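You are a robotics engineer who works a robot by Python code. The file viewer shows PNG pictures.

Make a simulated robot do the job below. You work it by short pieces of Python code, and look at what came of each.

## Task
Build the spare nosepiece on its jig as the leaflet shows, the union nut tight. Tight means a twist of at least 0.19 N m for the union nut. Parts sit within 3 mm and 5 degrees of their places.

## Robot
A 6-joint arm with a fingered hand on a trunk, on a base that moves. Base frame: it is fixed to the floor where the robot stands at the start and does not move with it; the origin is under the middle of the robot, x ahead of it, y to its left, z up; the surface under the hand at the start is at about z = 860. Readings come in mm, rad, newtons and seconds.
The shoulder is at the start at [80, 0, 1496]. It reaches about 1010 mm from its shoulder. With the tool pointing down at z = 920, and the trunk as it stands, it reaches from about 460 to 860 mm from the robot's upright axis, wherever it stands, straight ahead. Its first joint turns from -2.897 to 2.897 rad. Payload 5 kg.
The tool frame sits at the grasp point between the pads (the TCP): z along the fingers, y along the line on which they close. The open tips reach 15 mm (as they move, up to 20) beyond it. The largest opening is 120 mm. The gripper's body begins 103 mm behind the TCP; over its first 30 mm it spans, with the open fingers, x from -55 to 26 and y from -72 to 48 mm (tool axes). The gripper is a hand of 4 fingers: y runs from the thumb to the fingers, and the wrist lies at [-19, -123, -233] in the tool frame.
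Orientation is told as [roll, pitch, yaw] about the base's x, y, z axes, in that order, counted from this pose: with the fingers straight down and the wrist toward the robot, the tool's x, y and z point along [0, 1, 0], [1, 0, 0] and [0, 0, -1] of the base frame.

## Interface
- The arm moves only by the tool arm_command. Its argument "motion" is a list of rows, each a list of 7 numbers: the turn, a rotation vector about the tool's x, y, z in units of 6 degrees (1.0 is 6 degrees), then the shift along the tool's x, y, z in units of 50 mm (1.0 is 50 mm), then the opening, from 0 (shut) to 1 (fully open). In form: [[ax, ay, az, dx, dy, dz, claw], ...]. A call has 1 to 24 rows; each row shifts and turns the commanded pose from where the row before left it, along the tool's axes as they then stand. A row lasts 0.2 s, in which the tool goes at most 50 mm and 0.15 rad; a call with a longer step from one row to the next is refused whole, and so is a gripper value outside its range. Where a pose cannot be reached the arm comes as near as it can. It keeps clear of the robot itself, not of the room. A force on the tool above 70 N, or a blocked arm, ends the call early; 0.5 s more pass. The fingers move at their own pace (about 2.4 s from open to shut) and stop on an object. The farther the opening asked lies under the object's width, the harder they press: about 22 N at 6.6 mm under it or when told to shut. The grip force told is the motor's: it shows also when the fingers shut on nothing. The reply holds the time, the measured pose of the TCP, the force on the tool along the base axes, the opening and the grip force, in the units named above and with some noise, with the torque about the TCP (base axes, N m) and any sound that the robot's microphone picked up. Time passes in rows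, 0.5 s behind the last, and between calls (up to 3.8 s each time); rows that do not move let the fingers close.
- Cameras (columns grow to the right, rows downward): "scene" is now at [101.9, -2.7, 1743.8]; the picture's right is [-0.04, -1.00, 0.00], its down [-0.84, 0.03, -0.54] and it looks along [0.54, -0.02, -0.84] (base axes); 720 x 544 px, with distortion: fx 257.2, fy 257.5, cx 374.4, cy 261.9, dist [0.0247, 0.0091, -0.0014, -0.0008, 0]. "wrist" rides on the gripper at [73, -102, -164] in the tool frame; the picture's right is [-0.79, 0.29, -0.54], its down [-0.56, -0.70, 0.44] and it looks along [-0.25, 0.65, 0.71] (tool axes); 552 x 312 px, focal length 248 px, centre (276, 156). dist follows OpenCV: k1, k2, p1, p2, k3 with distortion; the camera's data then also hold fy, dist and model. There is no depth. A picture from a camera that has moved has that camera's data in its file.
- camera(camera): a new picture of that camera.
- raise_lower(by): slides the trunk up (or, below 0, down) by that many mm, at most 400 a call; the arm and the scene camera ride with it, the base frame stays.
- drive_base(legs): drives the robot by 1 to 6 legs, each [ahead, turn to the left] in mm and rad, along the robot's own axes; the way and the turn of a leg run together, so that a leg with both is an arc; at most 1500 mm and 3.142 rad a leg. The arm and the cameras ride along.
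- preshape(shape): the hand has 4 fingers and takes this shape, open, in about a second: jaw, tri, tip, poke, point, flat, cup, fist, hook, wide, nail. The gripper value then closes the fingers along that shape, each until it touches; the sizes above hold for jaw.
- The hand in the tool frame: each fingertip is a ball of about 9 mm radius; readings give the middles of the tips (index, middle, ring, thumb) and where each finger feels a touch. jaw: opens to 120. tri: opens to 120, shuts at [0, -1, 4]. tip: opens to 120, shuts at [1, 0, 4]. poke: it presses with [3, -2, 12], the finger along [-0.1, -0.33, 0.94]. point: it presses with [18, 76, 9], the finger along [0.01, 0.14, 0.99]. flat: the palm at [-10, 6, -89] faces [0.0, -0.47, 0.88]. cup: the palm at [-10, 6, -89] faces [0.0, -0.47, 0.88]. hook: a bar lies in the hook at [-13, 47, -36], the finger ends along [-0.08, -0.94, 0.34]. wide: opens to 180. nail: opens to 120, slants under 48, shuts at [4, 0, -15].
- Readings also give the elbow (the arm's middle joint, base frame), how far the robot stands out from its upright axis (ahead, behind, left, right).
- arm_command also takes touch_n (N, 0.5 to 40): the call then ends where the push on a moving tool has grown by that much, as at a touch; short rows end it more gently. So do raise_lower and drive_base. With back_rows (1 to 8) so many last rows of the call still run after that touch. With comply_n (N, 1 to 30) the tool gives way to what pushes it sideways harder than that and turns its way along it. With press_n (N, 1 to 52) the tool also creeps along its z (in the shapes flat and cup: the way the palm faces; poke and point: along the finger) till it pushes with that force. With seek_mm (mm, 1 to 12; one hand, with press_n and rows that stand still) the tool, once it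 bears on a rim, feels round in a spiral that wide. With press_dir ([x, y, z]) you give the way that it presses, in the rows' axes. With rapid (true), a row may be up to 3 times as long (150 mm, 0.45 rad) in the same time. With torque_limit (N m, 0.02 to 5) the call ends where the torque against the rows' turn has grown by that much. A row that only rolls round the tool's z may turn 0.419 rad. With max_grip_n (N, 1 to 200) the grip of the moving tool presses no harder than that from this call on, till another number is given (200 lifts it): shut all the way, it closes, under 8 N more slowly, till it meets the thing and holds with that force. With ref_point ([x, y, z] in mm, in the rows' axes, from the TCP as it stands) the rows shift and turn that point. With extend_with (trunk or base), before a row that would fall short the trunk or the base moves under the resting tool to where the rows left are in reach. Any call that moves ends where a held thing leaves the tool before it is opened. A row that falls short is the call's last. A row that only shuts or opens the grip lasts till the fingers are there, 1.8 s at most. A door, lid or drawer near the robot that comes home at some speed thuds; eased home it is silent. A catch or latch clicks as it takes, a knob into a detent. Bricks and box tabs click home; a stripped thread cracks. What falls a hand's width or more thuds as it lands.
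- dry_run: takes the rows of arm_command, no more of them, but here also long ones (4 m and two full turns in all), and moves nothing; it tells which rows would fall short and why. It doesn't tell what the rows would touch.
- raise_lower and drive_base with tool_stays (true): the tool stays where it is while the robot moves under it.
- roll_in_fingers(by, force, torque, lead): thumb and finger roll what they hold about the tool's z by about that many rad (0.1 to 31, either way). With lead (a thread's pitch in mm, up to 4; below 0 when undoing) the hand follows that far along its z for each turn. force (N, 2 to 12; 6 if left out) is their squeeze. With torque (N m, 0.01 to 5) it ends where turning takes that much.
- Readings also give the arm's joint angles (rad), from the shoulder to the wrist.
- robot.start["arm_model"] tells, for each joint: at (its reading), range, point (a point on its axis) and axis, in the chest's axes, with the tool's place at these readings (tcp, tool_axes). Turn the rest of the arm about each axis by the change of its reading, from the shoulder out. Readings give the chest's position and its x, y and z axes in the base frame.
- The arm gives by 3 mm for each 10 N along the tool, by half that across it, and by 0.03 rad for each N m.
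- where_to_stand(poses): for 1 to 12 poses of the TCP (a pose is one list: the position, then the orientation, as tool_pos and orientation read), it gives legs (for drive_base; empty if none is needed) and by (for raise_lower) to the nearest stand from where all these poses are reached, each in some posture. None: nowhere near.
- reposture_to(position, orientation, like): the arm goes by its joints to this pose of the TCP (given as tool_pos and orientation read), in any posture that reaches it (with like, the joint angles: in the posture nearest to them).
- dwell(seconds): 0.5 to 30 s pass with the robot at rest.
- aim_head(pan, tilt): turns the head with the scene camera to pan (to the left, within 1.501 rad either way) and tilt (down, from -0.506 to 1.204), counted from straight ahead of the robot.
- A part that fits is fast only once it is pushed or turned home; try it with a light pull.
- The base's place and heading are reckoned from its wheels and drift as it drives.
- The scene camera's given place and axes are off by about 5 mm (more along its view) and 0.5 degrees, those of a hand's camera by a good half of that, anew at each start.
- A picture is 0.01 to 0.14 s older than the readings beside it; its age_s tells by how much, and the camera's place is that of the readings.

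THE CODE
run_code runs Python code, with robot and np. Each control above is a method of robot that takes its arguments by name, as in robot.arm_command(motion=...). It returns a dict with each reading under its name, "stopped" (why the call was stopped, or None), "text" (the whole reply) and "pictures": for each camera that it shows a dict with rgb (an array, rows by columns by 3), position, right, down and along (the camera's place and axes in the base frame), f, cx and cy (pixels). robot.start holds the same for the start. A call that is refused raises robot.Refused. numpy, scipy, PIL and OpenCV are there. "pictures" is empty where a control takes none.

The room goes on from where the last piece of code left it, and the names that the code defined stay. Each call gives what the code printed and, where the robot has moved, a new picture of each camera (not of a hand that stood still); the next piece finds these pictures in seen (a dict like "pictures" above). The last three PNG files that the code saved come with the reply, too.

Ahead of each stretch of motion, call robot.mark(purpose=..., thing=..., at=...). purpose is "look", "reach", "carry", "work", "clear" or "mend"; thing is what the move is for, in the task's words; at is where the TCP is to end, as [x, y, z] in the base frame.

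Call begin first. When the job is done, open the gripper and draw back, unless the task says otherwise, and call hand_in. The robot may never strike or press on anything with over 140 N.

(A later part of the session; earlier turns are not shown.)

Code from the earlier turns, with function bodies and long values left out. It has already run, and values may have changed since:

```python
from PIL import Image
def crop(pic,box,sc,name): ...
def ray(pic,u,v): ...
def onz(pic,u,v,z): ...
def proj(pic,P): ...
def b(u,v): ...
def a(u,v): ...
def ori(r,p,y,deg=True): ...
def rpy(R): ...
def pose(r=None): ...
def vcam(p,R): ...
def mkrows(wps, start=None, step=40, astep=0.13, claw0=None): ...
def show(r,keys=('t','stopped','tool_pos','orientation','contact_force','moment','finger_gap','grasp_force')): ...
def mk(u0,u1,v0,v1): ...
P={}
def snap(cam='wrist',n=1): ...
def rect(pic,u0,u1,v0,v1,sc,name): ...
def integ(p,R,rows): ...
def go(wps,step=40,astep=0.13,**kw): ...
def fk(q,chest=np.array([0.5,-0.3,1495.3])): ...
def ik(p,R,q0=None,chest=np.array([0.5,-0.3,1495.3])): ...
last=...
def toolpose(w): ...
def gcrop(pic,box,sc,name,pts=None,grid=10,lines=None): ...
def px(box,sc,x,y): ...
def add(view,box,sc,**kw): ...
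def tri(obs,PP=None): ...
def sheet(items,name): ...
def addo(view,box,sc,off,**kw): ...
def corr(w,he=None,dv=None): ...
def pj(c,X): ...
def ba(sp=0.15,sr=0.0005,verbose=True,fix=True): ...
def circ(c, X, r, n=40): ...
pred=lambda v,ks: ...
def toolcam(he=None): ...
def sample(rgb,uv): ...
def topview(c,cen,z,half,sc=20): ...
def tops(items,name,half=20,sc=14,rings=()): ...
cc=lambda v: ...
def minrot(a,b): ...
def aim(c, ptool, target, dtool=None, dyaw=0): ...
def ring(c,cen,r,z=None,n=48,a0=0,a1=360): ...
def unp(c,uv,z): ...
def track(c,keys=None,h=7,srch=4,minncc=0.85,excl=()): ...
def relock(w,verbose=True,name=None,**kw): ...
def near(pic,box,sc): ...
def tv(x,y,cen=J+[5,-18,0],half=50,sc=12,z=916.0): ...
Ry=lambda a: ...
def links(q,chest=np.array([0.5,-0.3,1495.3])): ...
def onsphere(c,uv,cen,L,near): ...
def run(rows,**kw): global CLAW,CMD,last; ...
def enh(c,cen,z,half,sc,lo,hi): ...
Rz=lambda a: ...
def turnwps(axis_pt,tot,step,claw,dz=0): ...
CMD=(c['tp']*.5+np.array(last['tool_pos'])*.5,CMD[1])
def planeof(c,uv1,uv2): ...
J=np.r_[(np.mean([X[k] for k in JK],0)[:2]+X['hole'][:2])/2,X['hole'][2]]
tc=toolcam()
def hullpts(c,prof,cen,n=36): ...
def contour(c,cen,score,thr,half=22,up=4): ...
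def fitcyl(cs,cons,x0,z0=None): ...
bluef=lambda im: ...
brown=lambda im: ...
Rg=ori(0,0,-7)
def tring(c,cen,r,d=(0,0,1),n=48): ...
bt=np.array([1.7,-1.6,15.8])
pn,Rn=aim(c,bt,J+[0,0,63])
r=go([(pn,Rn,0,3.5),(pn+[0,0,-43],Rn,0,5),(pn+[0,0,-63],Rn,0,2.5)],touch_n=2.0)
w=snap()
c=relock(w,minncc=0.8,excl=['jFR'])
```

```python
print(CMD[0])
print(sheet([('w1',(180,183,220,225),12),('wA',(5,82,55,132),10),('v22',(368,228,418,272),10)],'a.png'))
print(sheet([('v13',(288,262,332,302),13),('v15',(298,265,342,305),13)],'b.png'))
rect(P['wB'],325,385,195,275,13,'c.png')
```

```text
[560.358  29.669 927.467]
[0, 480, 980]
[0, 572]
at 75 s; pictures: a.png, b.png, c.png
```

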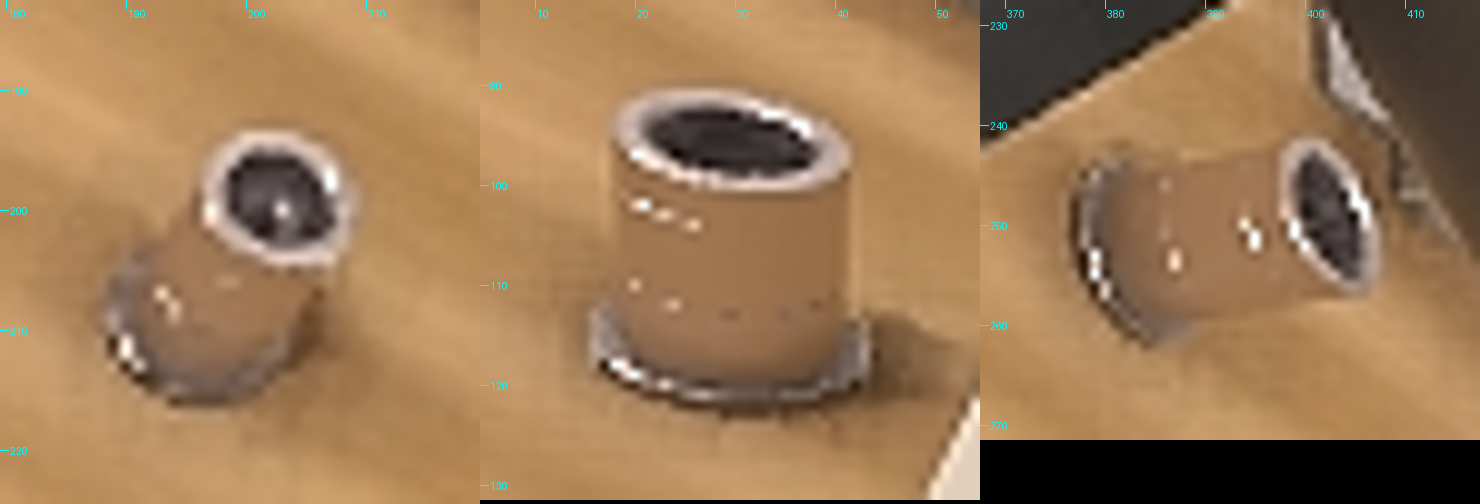

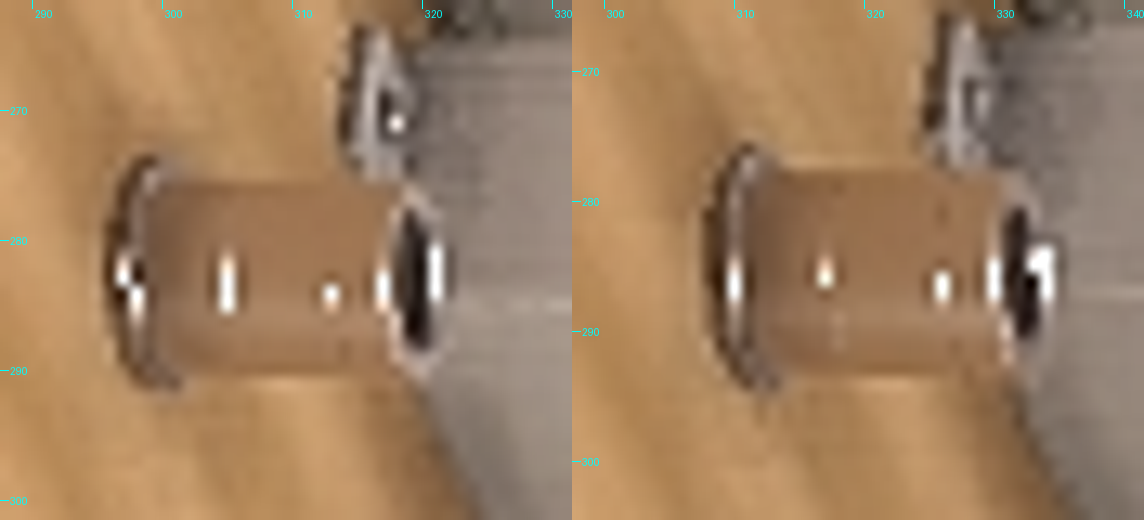

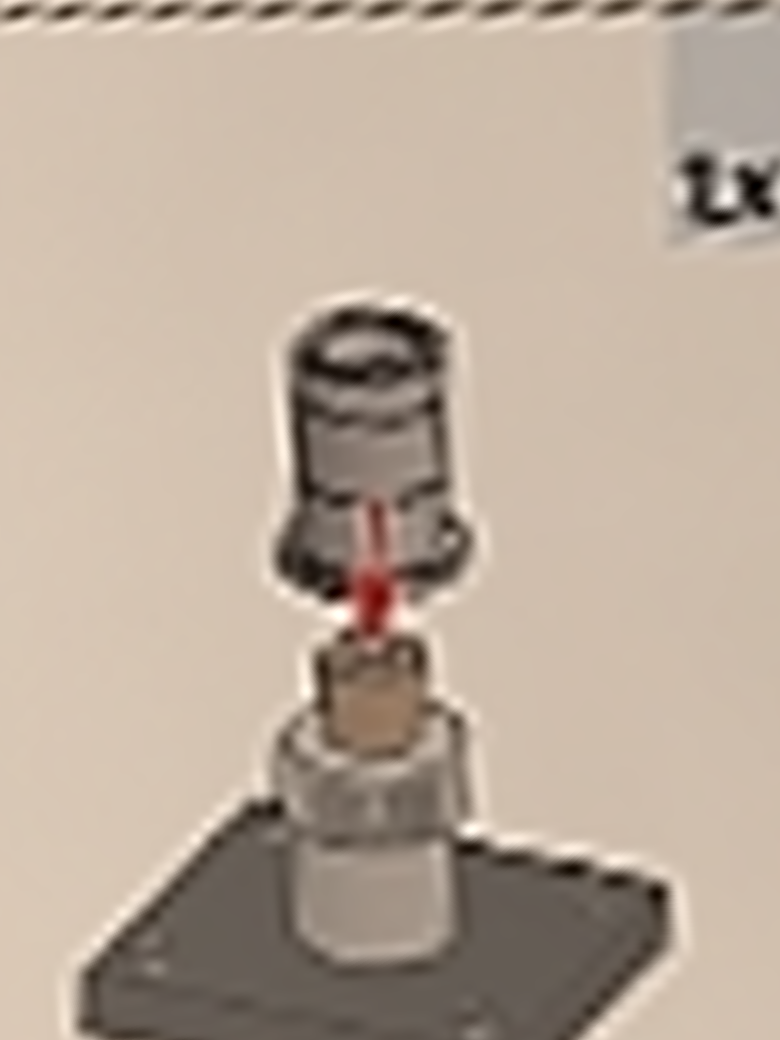

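```python
CC={v:cc(v) for v in('w1','wA','v22','v13')}
ST,res=tri({'w1':(202.4,198.9),'wA':(29.7,95.5),'v22':(402.6,249.1),'v13':(319.3,283.0)},CC); print(ST,res)
c_=CC['w1']; print('OD',np.linalg.norm(unp(c_,np.array([196.,198.]),ST[2])-unp(c_,np.array([209.,199.8]),ST[2])))
Rs_=ori(0,0,-20); PS=np.array([1.0,-0.8,4.0])
gs=np.r_[ST[:2],ST[2]-12]
robot.mark(purpose='clear',thing='brown bush',at=[561,30,992])
r=go([(CMD[0],None,0.2),(CMD[0]+[0,0,1],None,0.28),(CMD[0]+[0,0,65],None,0.34,17)])
P['t2']=snap()
robot.mark(purpose='reach',thing='sleeve',at=(gs-Rs_@PS).tolist())
r=go([((585,-50,995),ori(0,0,-10),0.38,42),((640,-250,965),ori(0,0,-18),0.38,45),(gs-Rs_@PS+[0,0,34],Rs_,0.38,20)])
```

```text
[ 652.758 -284.54   901.933] {'w1': [0.0, 0.4], 'wA': [0.1, -0.5], 'v22': [-0.1, -0.1], 'v13': [-0.1, -0.0]}
OD 26.133961898697674
{'t': 77.8, 'stopped': None, 'tool_pos': [562.1, 28.7, 991.8], 'orientation': [-0.002, 0.002, -0.131], 'contact_force': [-0.3, 0.1, -0.1], 'moment': [-0.03, -0.01, 0.01], 'finger_gap': 40.3, 'grasp_force': 0.0}
{'t': 80.3, 'stopped': None, 'tool_pos': [652.2, -289.1, 928.4], 'orientation': [0.004, 0.001, -0.35], 'contact_force': [1.1, 0.3, 0.0], 'moment': [0.01, 0.0, 0.04], 'finger_gap': 44.7, 'grasp_force': 0.1}
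at 80 s; pictures: scene, wrist
```

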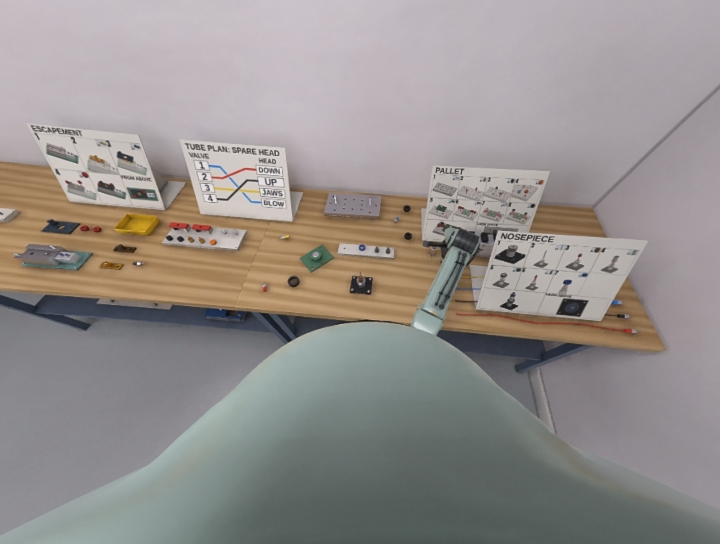

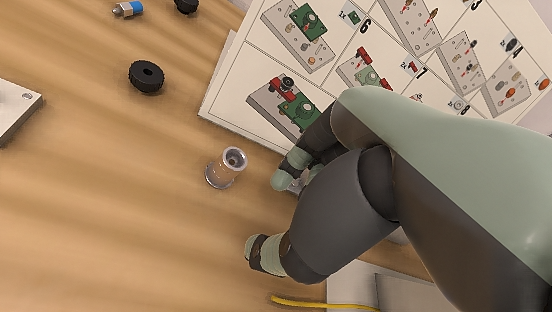

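```python
c1=relock(P['t2'],minncc=0.8)
gcrop(P['t2'],(205,190,285,255),12,'b.png',lines=[ring(c1,J,8.5),ring(c1,J+[0,0,16],8.5),pj(c1,np.array([J,J+[0,0,60]]))])
c=relock(seen['wrist'],name='v23',minncc=0.8); print(c['tp'],rpy(c['tR']),CMD[0])
gcrop(P['v23'],(215,175,305,255),14,'a.png',lines=[ring(c,ST,12),ring(c,ST,8.8),ring(c,ST,14.5,z=860.5)])
```

```text
relock 24 [ 0.368 -0.115  0.869] [-0.049 -0.459  0.443] rms 0.29 {'jFL': [-0.1, 0.1], 'jNL': [0.2, -0.0], 'jNR': [0.0, 0.2], 'cFL': [-0.1, -0.3], 'g4': [0.8, 0.3], 'gc': [-1.5, -0.4]}
relock 2 [-0.287 -0.562 -0.237] [-0.12   0.079 -0.003] rms 0.45 {'rcFR': [0.8, 0.3]}
[ 651.619 -288.737  928.006] [ 0.003  0.001 -0.348] [ 653.167 -285.754  927.933]
at 80 s; pictures: b.png, a.png
```

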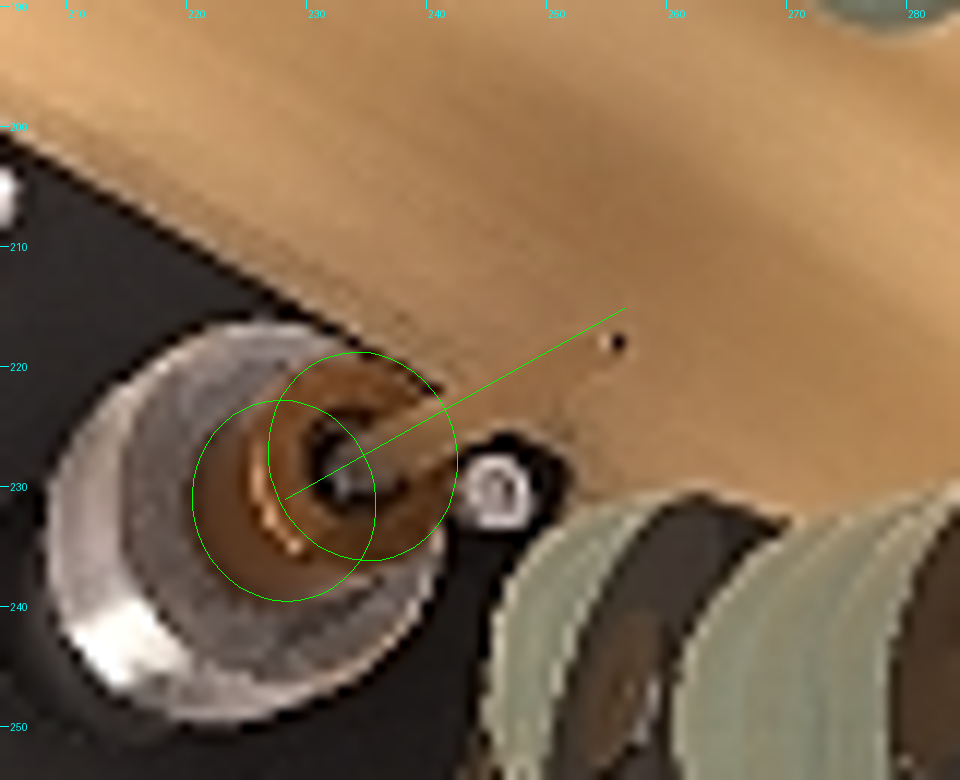

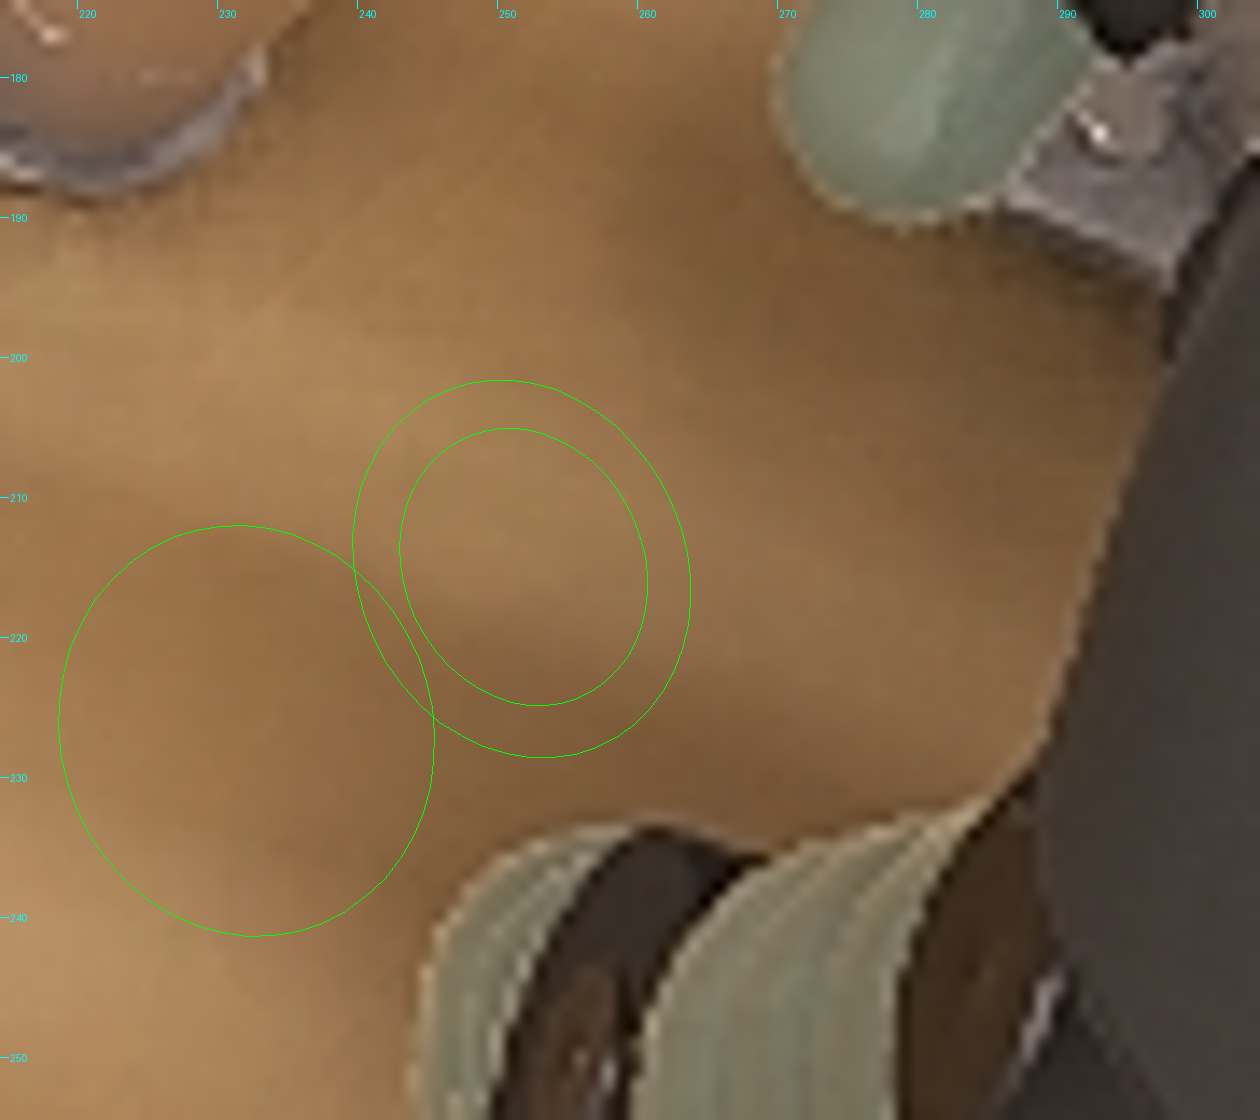

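```python
print(last['text'])
print(pj(c1,ST))
gcrop(P['t2'],(340,200,480,312),8,'b.png',pts=pj(c1,ST))
gcrop(P['v23'],(190,130,270,200),16,'a.png')
gcrop(seen['scene'],(400,215,500,295),12,'c.png')
```

```text
t: 80.3
tool_pos: [652.2, -289.1, 928.4]
orientation: [0.004, 0.001, -0.35]
contact_force: [1.1, 0.3, 0.0]
moment: [0.01, 0.0, 0.04]
finger_gap: 44.7
grasp_force: 0.1
shape: tip
fingertips: [[1.0, 31.8, 5.2], [-11.3, -4.7, -55.2], [-33.6, -8.4, -64.5], [-0.6, -32.0, 3.0]]
joint angles: [0.534, 0.367, 0.0, 1.41, 0.124, -1.145, -0.197]
elbow: [237.0, -94.3, 1127.6]
joints allow a turn about the tool's z of: [1.92, -1.396]
trunk travel left (down, up): [-775.0, 65.0]
robot x, y, heading: [0.1, -1.3, -0.001]
stands out: [714.0, 296.0, 338.0, 356.0]
chest position: [0.2, -0.8, 1496.2]
chest axes: [[1.0, 0.0, 0.0], [0.0, 1.0, 0.0003], [0.0, -0.0003, 1.0]]
head pan, tilt: [-0.04, 0.998]
[[404.444 246.777]]
at 80 s; pictures: b.png, a.png, c.png
```

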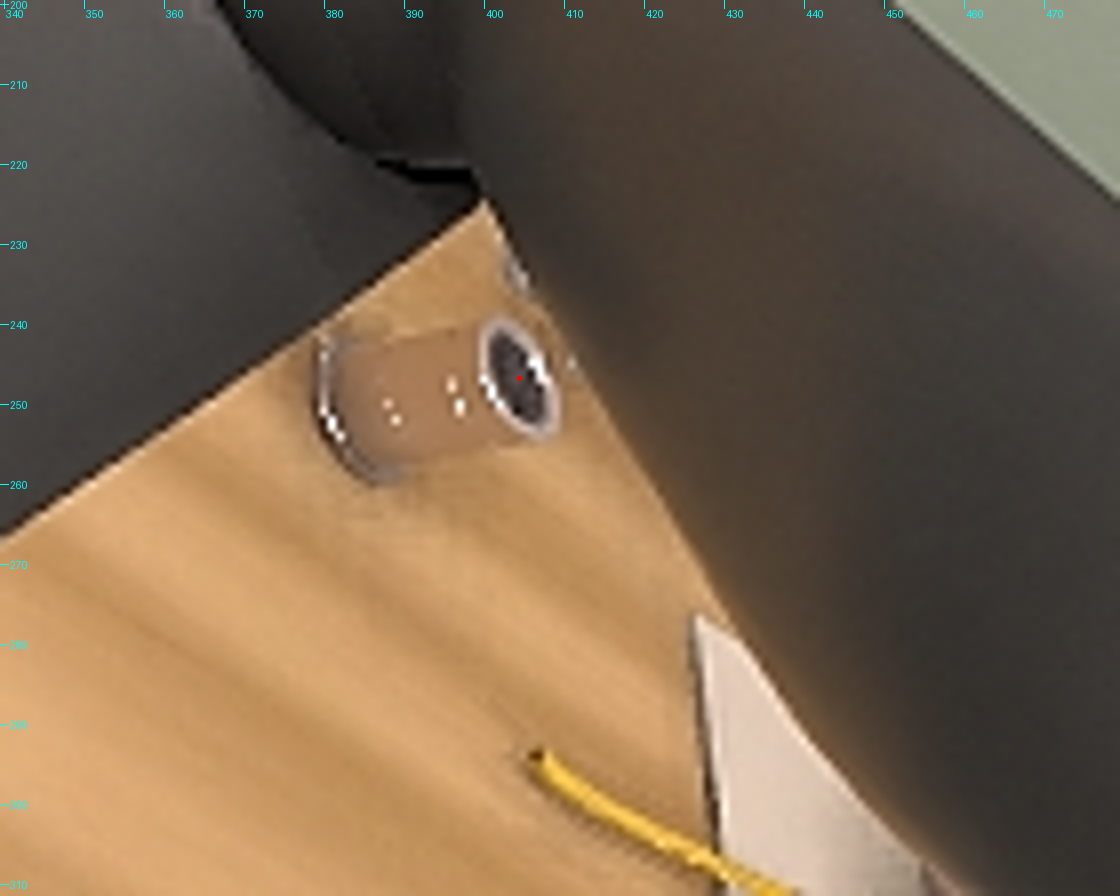

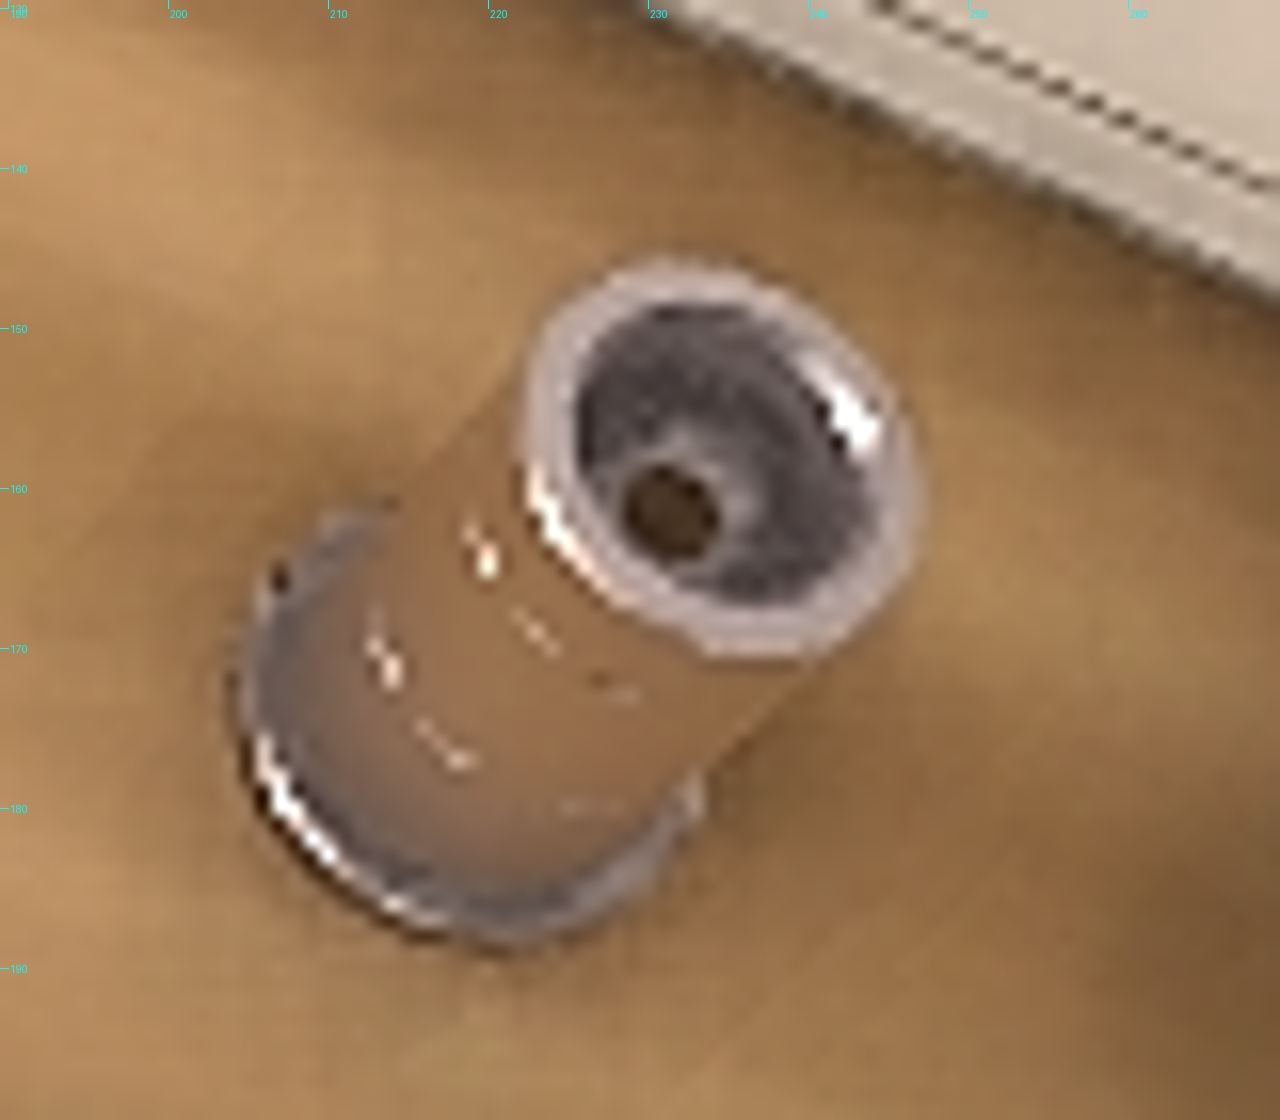

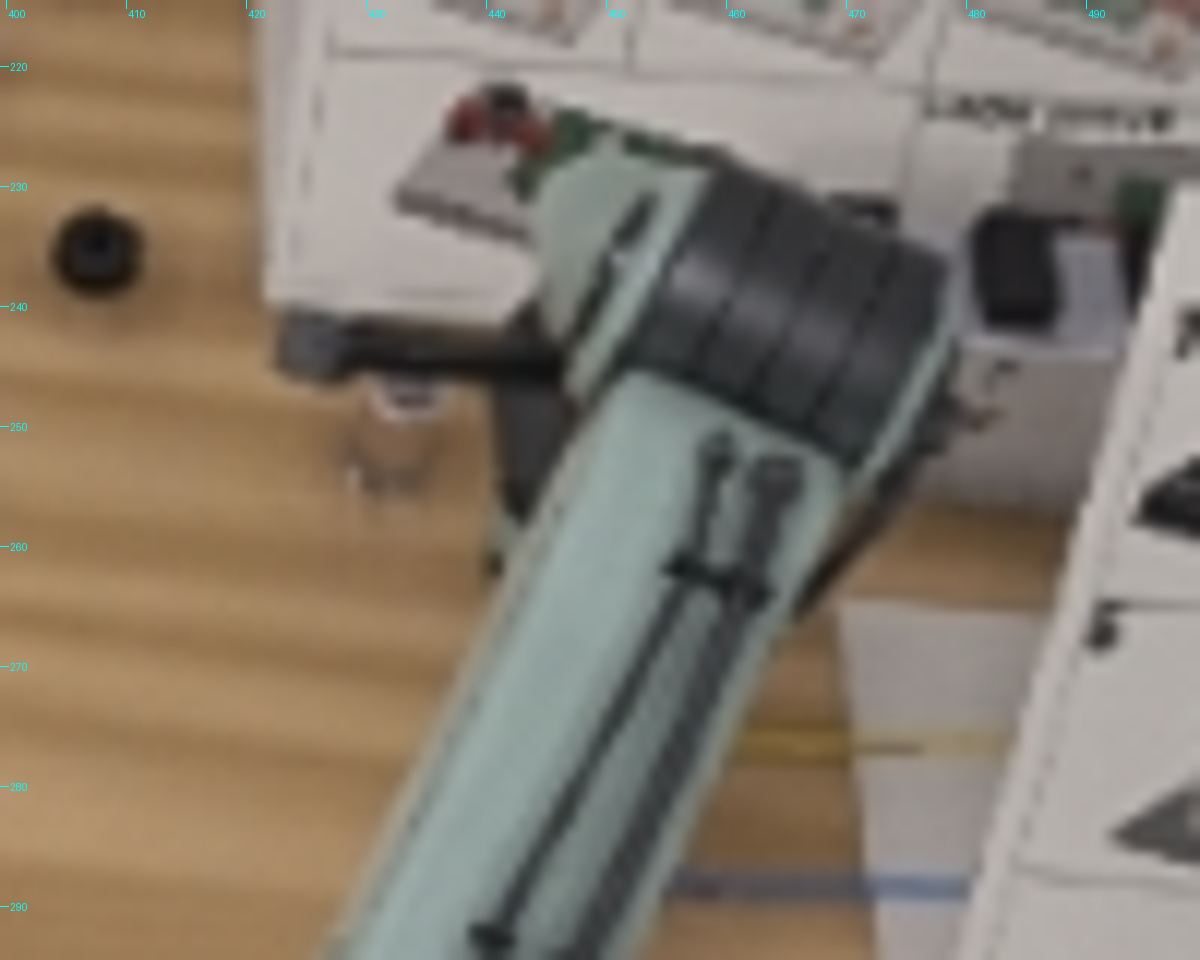

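```python
ST2=unp(c,np.array([234.7,158.0]),ST[2]); print(ST2,ST2-ST)
for v,uv in(('t2',(255.9,218.0)),): print('bit tip',unp(c1,np.array(uv),J[2]+60)-J)
for dz in(10,12,14,16): print(dz,unp(c,np.array([231.4,161.6]),ST[2]-dz)-ST2)
gcrop(P['v23'],(190,130,270,200),16,'a.png',lines=[ring(c,ST2,12.8),ring(c,ST2,9.3),ring(c,ST2,15,z=860.8)])
print(unp(c,np.array([[197,113.],[270,152]]),860.5))
gs=np.r_[ST2[:2],ST2[2]-12]
robot.mark(purpose='reach',thing='sleeve',at=(gs-Rs_@PS).tolist())
pn,Rn=aim(c,PS,gs+[0,0,28])
r=go([(CMD[0]*.5+pn*.5+[0,0,4],Rn,0.38,18),(pn,Rn,0.38,14)])
```

```text
[ 704.567 -263.442  901.933] [51.809 21.099  0.   ]
bit tip [-2.617 -0.063 60.   ]
10 [  1.312  -0.948 -10.   ]
12 [  2.552  -1.727 -12.   ]
14 [  3.792  -2.506 -14.   ]
16 [  5.032  -3.285 -16.   ]
[[ 775.846 -228.839  860.5  ]
 [ 755.822 -328.174  860.5  ]]
{'t': 81.8, 'stopped': None, 'tool_pos': [708.5, -262.9, 920.3], 'orientation': [0.002, 0.001, -0.35], 'contact_force': [-0.4, 0.4, -0.2], 'moment': [-0.02, 0.0, 0.0], 'finger_gap': 44.7, 'grasp_force': 0.1}
at 82 s; pictures: scene, wrist, a.png
```

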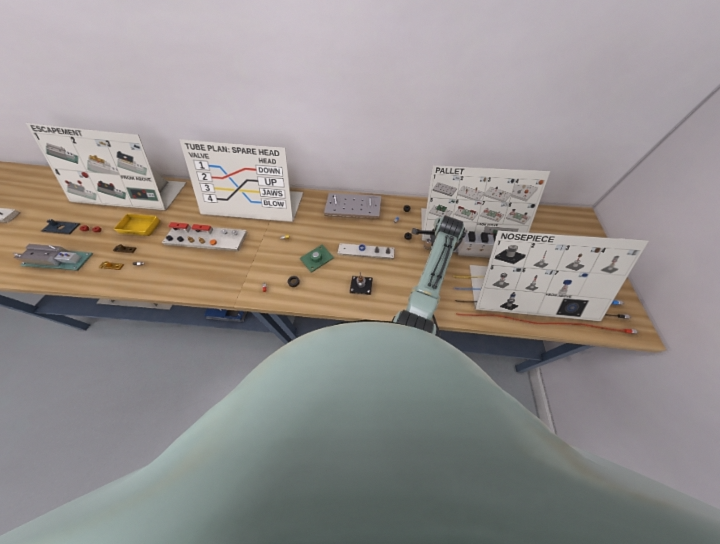

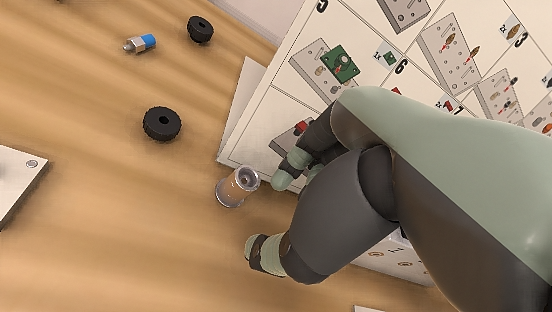

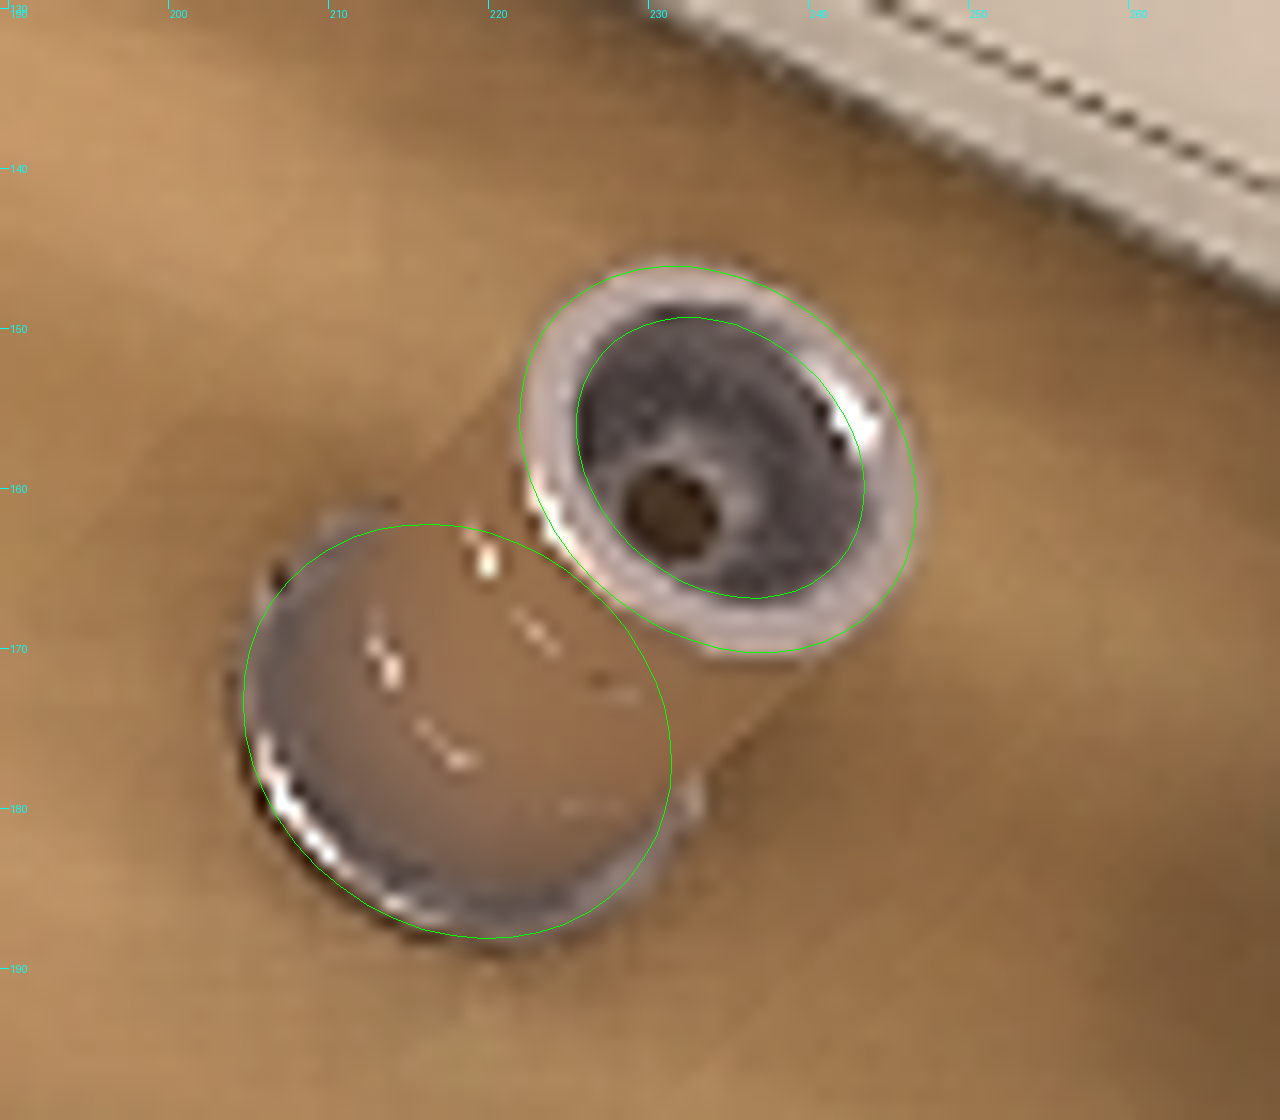

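```python
c=relock(seen['wrist'],name='v24',minncc=0.8); print(c['tp'],rpy(c['tR']),CMD[0])
gcrop(P['v24'],(215,175,305,255),14,'a.png',lines=[ring(c,ST2,12.8),ring(c,ST2,9.3),ring(c,ST2,15,z=860.8)])
```

```text
relock 2 [-0.486 -0.404 -0.141] [-0.065  0.058  0.071] rms 0.51 {'rcFR': [0.9, 0.3]}
[ 708.259 -262.625  920.223] [ 0.002  0.001 -0.348] [ 706.524 -261.682  921.856]
at 82 s; pictures: a.png
```

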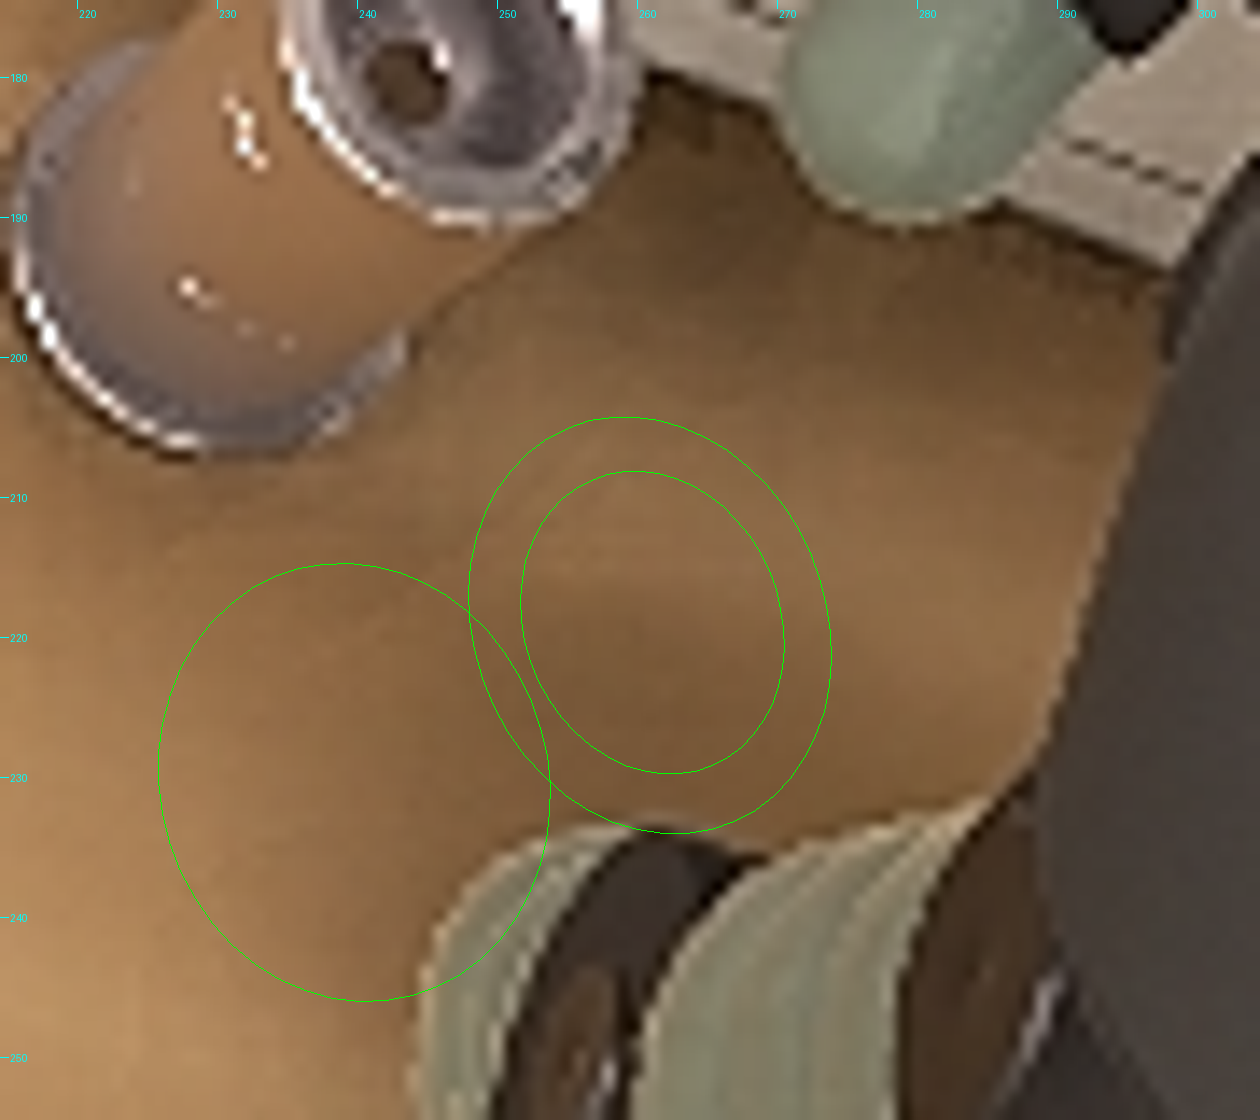

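```python
print(unp(c,np.array([247.0,178.0]),ST[2]))
last=robot.dwell(seconds=1.5); print(last['text'][:200])
w=snap(); S=Image.new('RGB',(1600,800)); S.paste(gcrop(P['v24'],(205,150,285,220),10,None),(0,0)); S.paste(gcrop(w,(205,150,285,220),10,None),(800,0)); S.save('a.png')
```

```text
[ 739.367 -247.707  901.933]
t: 83.3
tool_pos: [708.3, -262.6, 920.5]
orientation: [0.002, 0.0, -0.35]
contact_force: [0.2, 0.7, 0.0]
mean force: [0.15, -0.09, -0.14]
moment: [0.02, -0.02, 0.03]
finger_gap: 44.7
grasp_force: 0.1
at 83 s; pictures: scene, wrist, a.png
```

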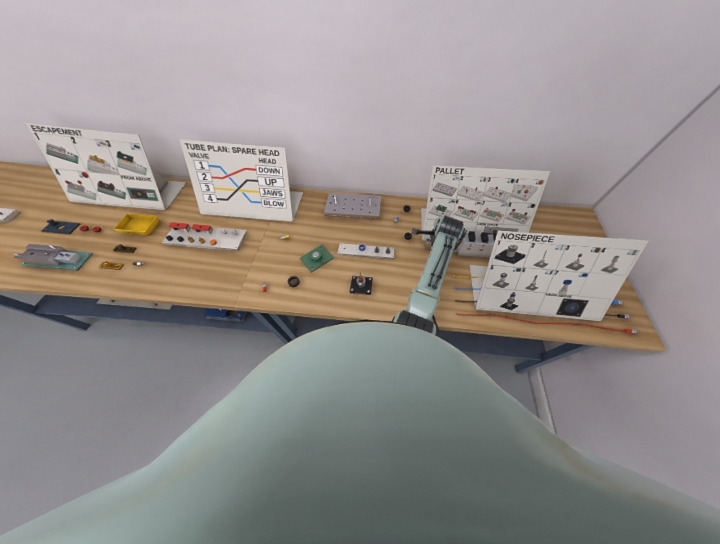

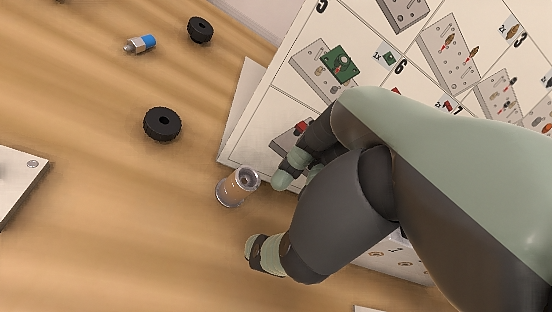

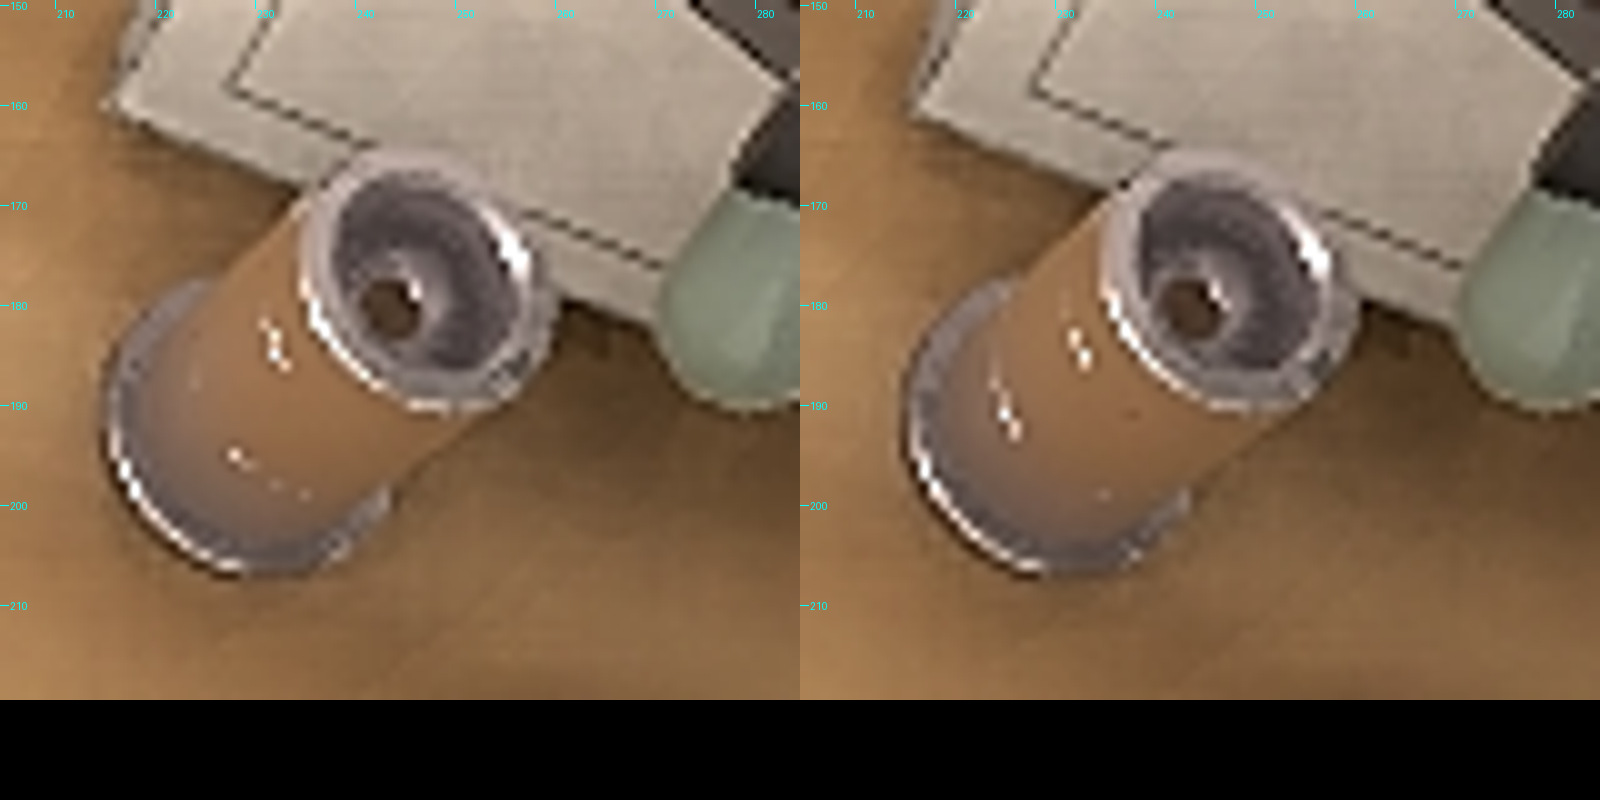

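```python
c=relock(seen['wrist'],minncc=0.8)
ST2=unp(c,np.array([247.0,177.8]),ST[2]); print(ST2)
Rs_=ori(0,0,-62); gs=np.r_[ST2[:2],ST2[2]-12]
cb=np.array([775.8,-228.8,860.5]); ce=np.array([-20,-99.4,0]); ce/=np.linalg.norm(ce); nh=np.array([ce[1],-ce[0],0]); ncard=nh*np.cos(np.radians(30))+[0,0,.5]; print(ncard)
HP=np.array([[0,42,4],[0,60,-25],[10,77,-55],[20,77,-90],[-60,60,-70],[-60,60,-110],[29,48,-130],[29,-40,-100],[95,-102,-165]],float)
print(((gs-Rs_@PS+HP@Rs_.T-cb)@ncard).round(),ik(gs-Rs_@PS,Rs_))
robot.mark(purpose='reach',thing='sleeve',at=(gs-Rs_@PS).tolist())
pn=gs+[0,0,28]-Rs_@PS
r=go([(CMD[0]*.7+pn*.3+[0,0,3],ori(0,0,-45),0.36,18),(pn,Rs_,0.34,10)])
```

```text
relock 2 [-0.507 -0.421 -0.15 ] [-0.069  0.059  0.074] rms 0.52 {'rcFR': [0.9, 0.3]}
[ 739.526 -247.534  901.933]
[-0.849  0.171  0.5  ]
[ 19.  24.  23.  34.  87. 107.  64.  97. 119.] (array([ 0.25 ,  0.611,  0.   ,  0.906, -0.521, -1.106,  0.972]), np.float64(5.754122642146331e-07))
{'t': 85.3, 'stopped': None, 'tool_pos': [737.7, -249.6, 922.8], 'orientation': [0.002, 0.001, -1.084], 'contact_force': [0.1, -0.9, 1.3], 'moment': [0.0, 0.02, 0.0], 'finger_gap': 40.5, 'grasp_force': 0.0}
at 85 s; pictures: scene, wrist
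```

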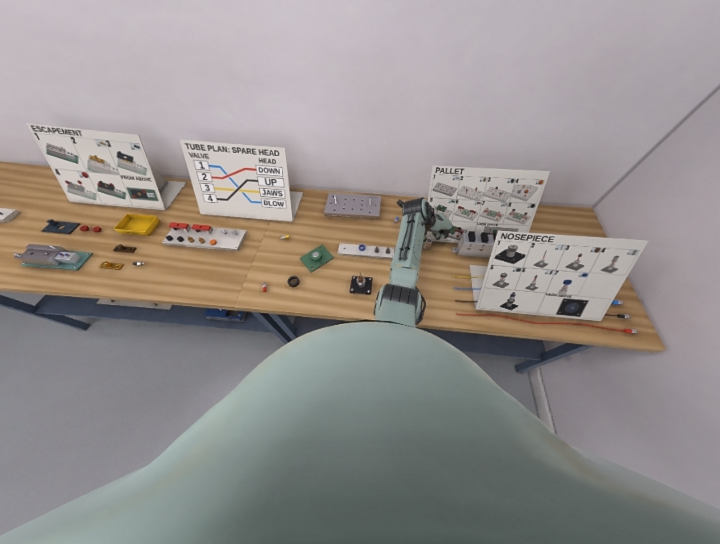

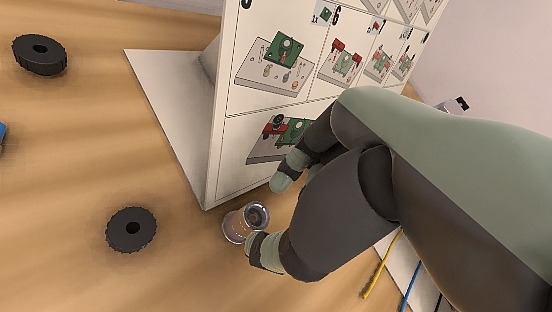

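```python
c=relock(seen['wrist'],name='v25',minncc=0.8); print(c['tp'],rpy(c['tR']),CMD[0])
gcrop(P['v25'],(215,175,305,255),14,'a.png',lines=[ring(c,ST2,12.8),ring(c,ST2,9.3),ring(c,ST2,15,z=860.8)])
```

```text
no features
[ 739.404 -251.789  922.042] [ 0.002  0.    -1.082] [ 739.018 -248.71   921.933]
Traceback (most recent call last):
  File "code85", line 3, in <module>
    gcrop(P['v25'],(215,175,305,255),14,'a.png',lines=[ring(c,ST2,12.8),ring(c,ST2,9.3),ring(c,ST2,15,z=860.8)])
          ~^^^^^^^
KeyError: 'v25'
at 85 s; pictures: none, as the robot has not moved
```

```python
P['v25']=seen['wrist']; c=corr(P['v25'])
gcrop(P['v25'],(215,185,295,255),16,'a.png',lines=[ring(c,ST2,12.8),ring(c,ST2,9.3),ring(c,ST2,15,z=860.8)])
```

```text
at 85 s; pictures: a.png
```

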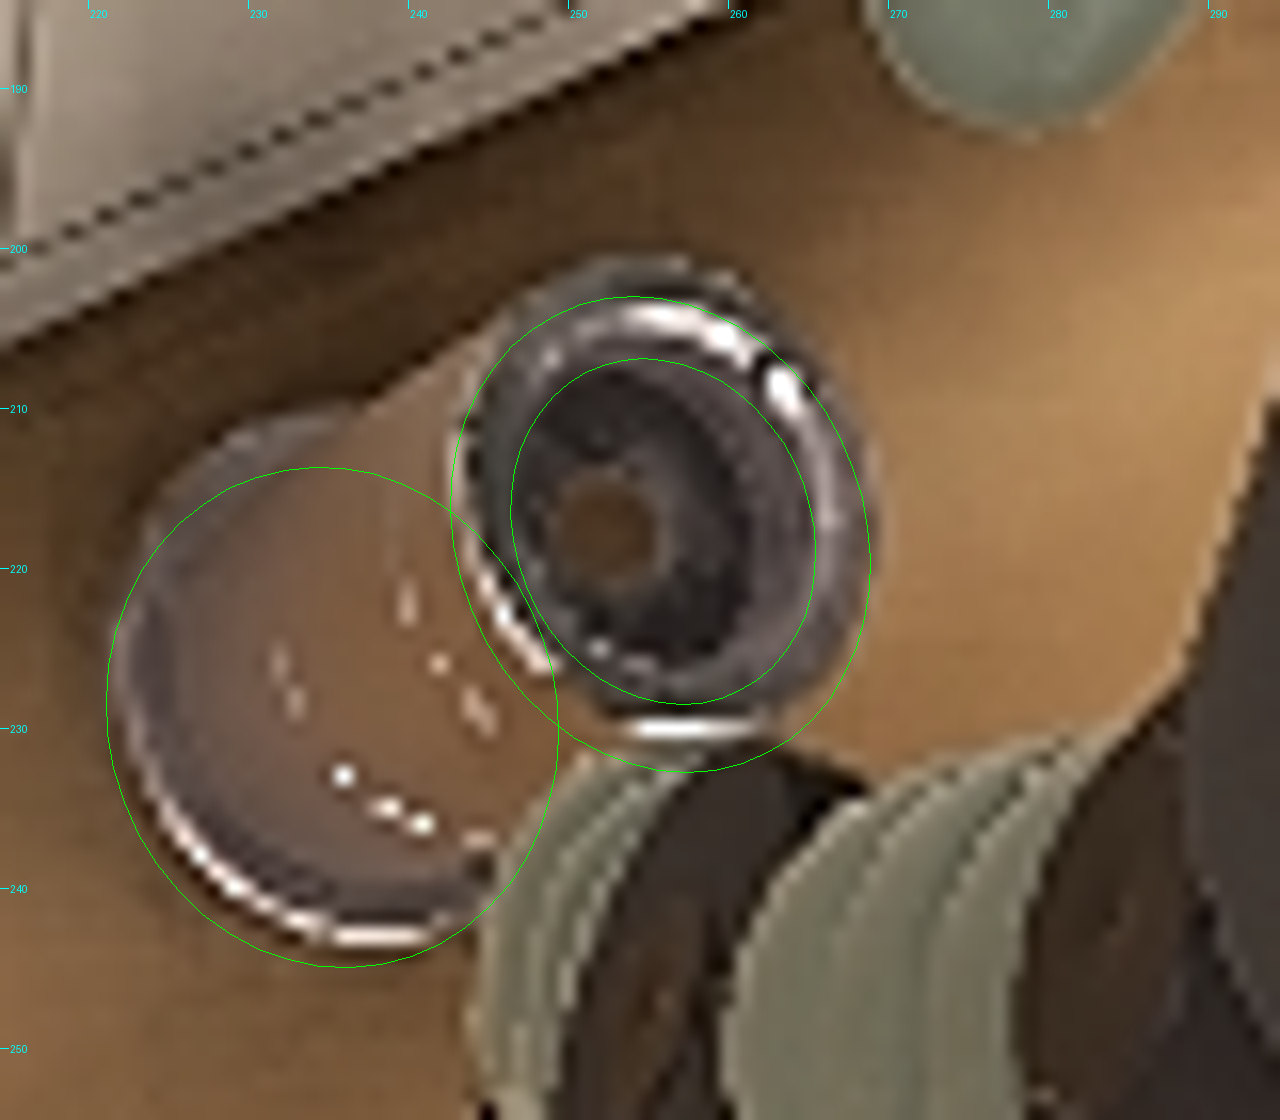

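```python
ST3=unp(c,np.array([256.1,215.6]),ST[2]); print(c['tR'].T@(ST3-c['tp']))
PS=np.array([1.0,-1.5,4.0])
pn,Rn=aim(c,PS,ST3-[0,0,14])
r=go([(pn+[0,0,6],Rn,0.33,8),(pn,Rn,0.3,3),(pn,Rn,0.0)],max_grip_n=9); print(r['fingertips'],r.get('touch'))
w=snap(); c=corr(w); st_=c['tR'].T@(ST3-c['tp']); print(st_)
gcrop(w,(225,170,315,250),14,'a.png',lines=[ring(c,ST3,13),ring(c,ST3,15.5,z=860.8)])
```

```text
[ 2.726 -2.169 20.116]
{'t': 88.3, 'stopped': None, 'tool_pos': [740.1, -249.8, 891.8], 'orientation': [0.003, 0.0, -1.083], 'contact_force': [0.8, 0.4, -0.1], 'moment': [0.0, -0.01, -0.03], 'finger_gap': 18.5, 'grasp_force': 8.6}
[[0.5, 17.1, 4.3], [-12.5, -5.0, -63.1], [-33.2, -8.1, -71.7], [-0.8, -22.0, 3.1]] [[1.2, 11.3, 5.7], None, None, [-0.7, -13.7, 3.2]]
[ 1.205 -1.413 -9.635]
at 88 s; pictures: scene, wrist, a.png
```

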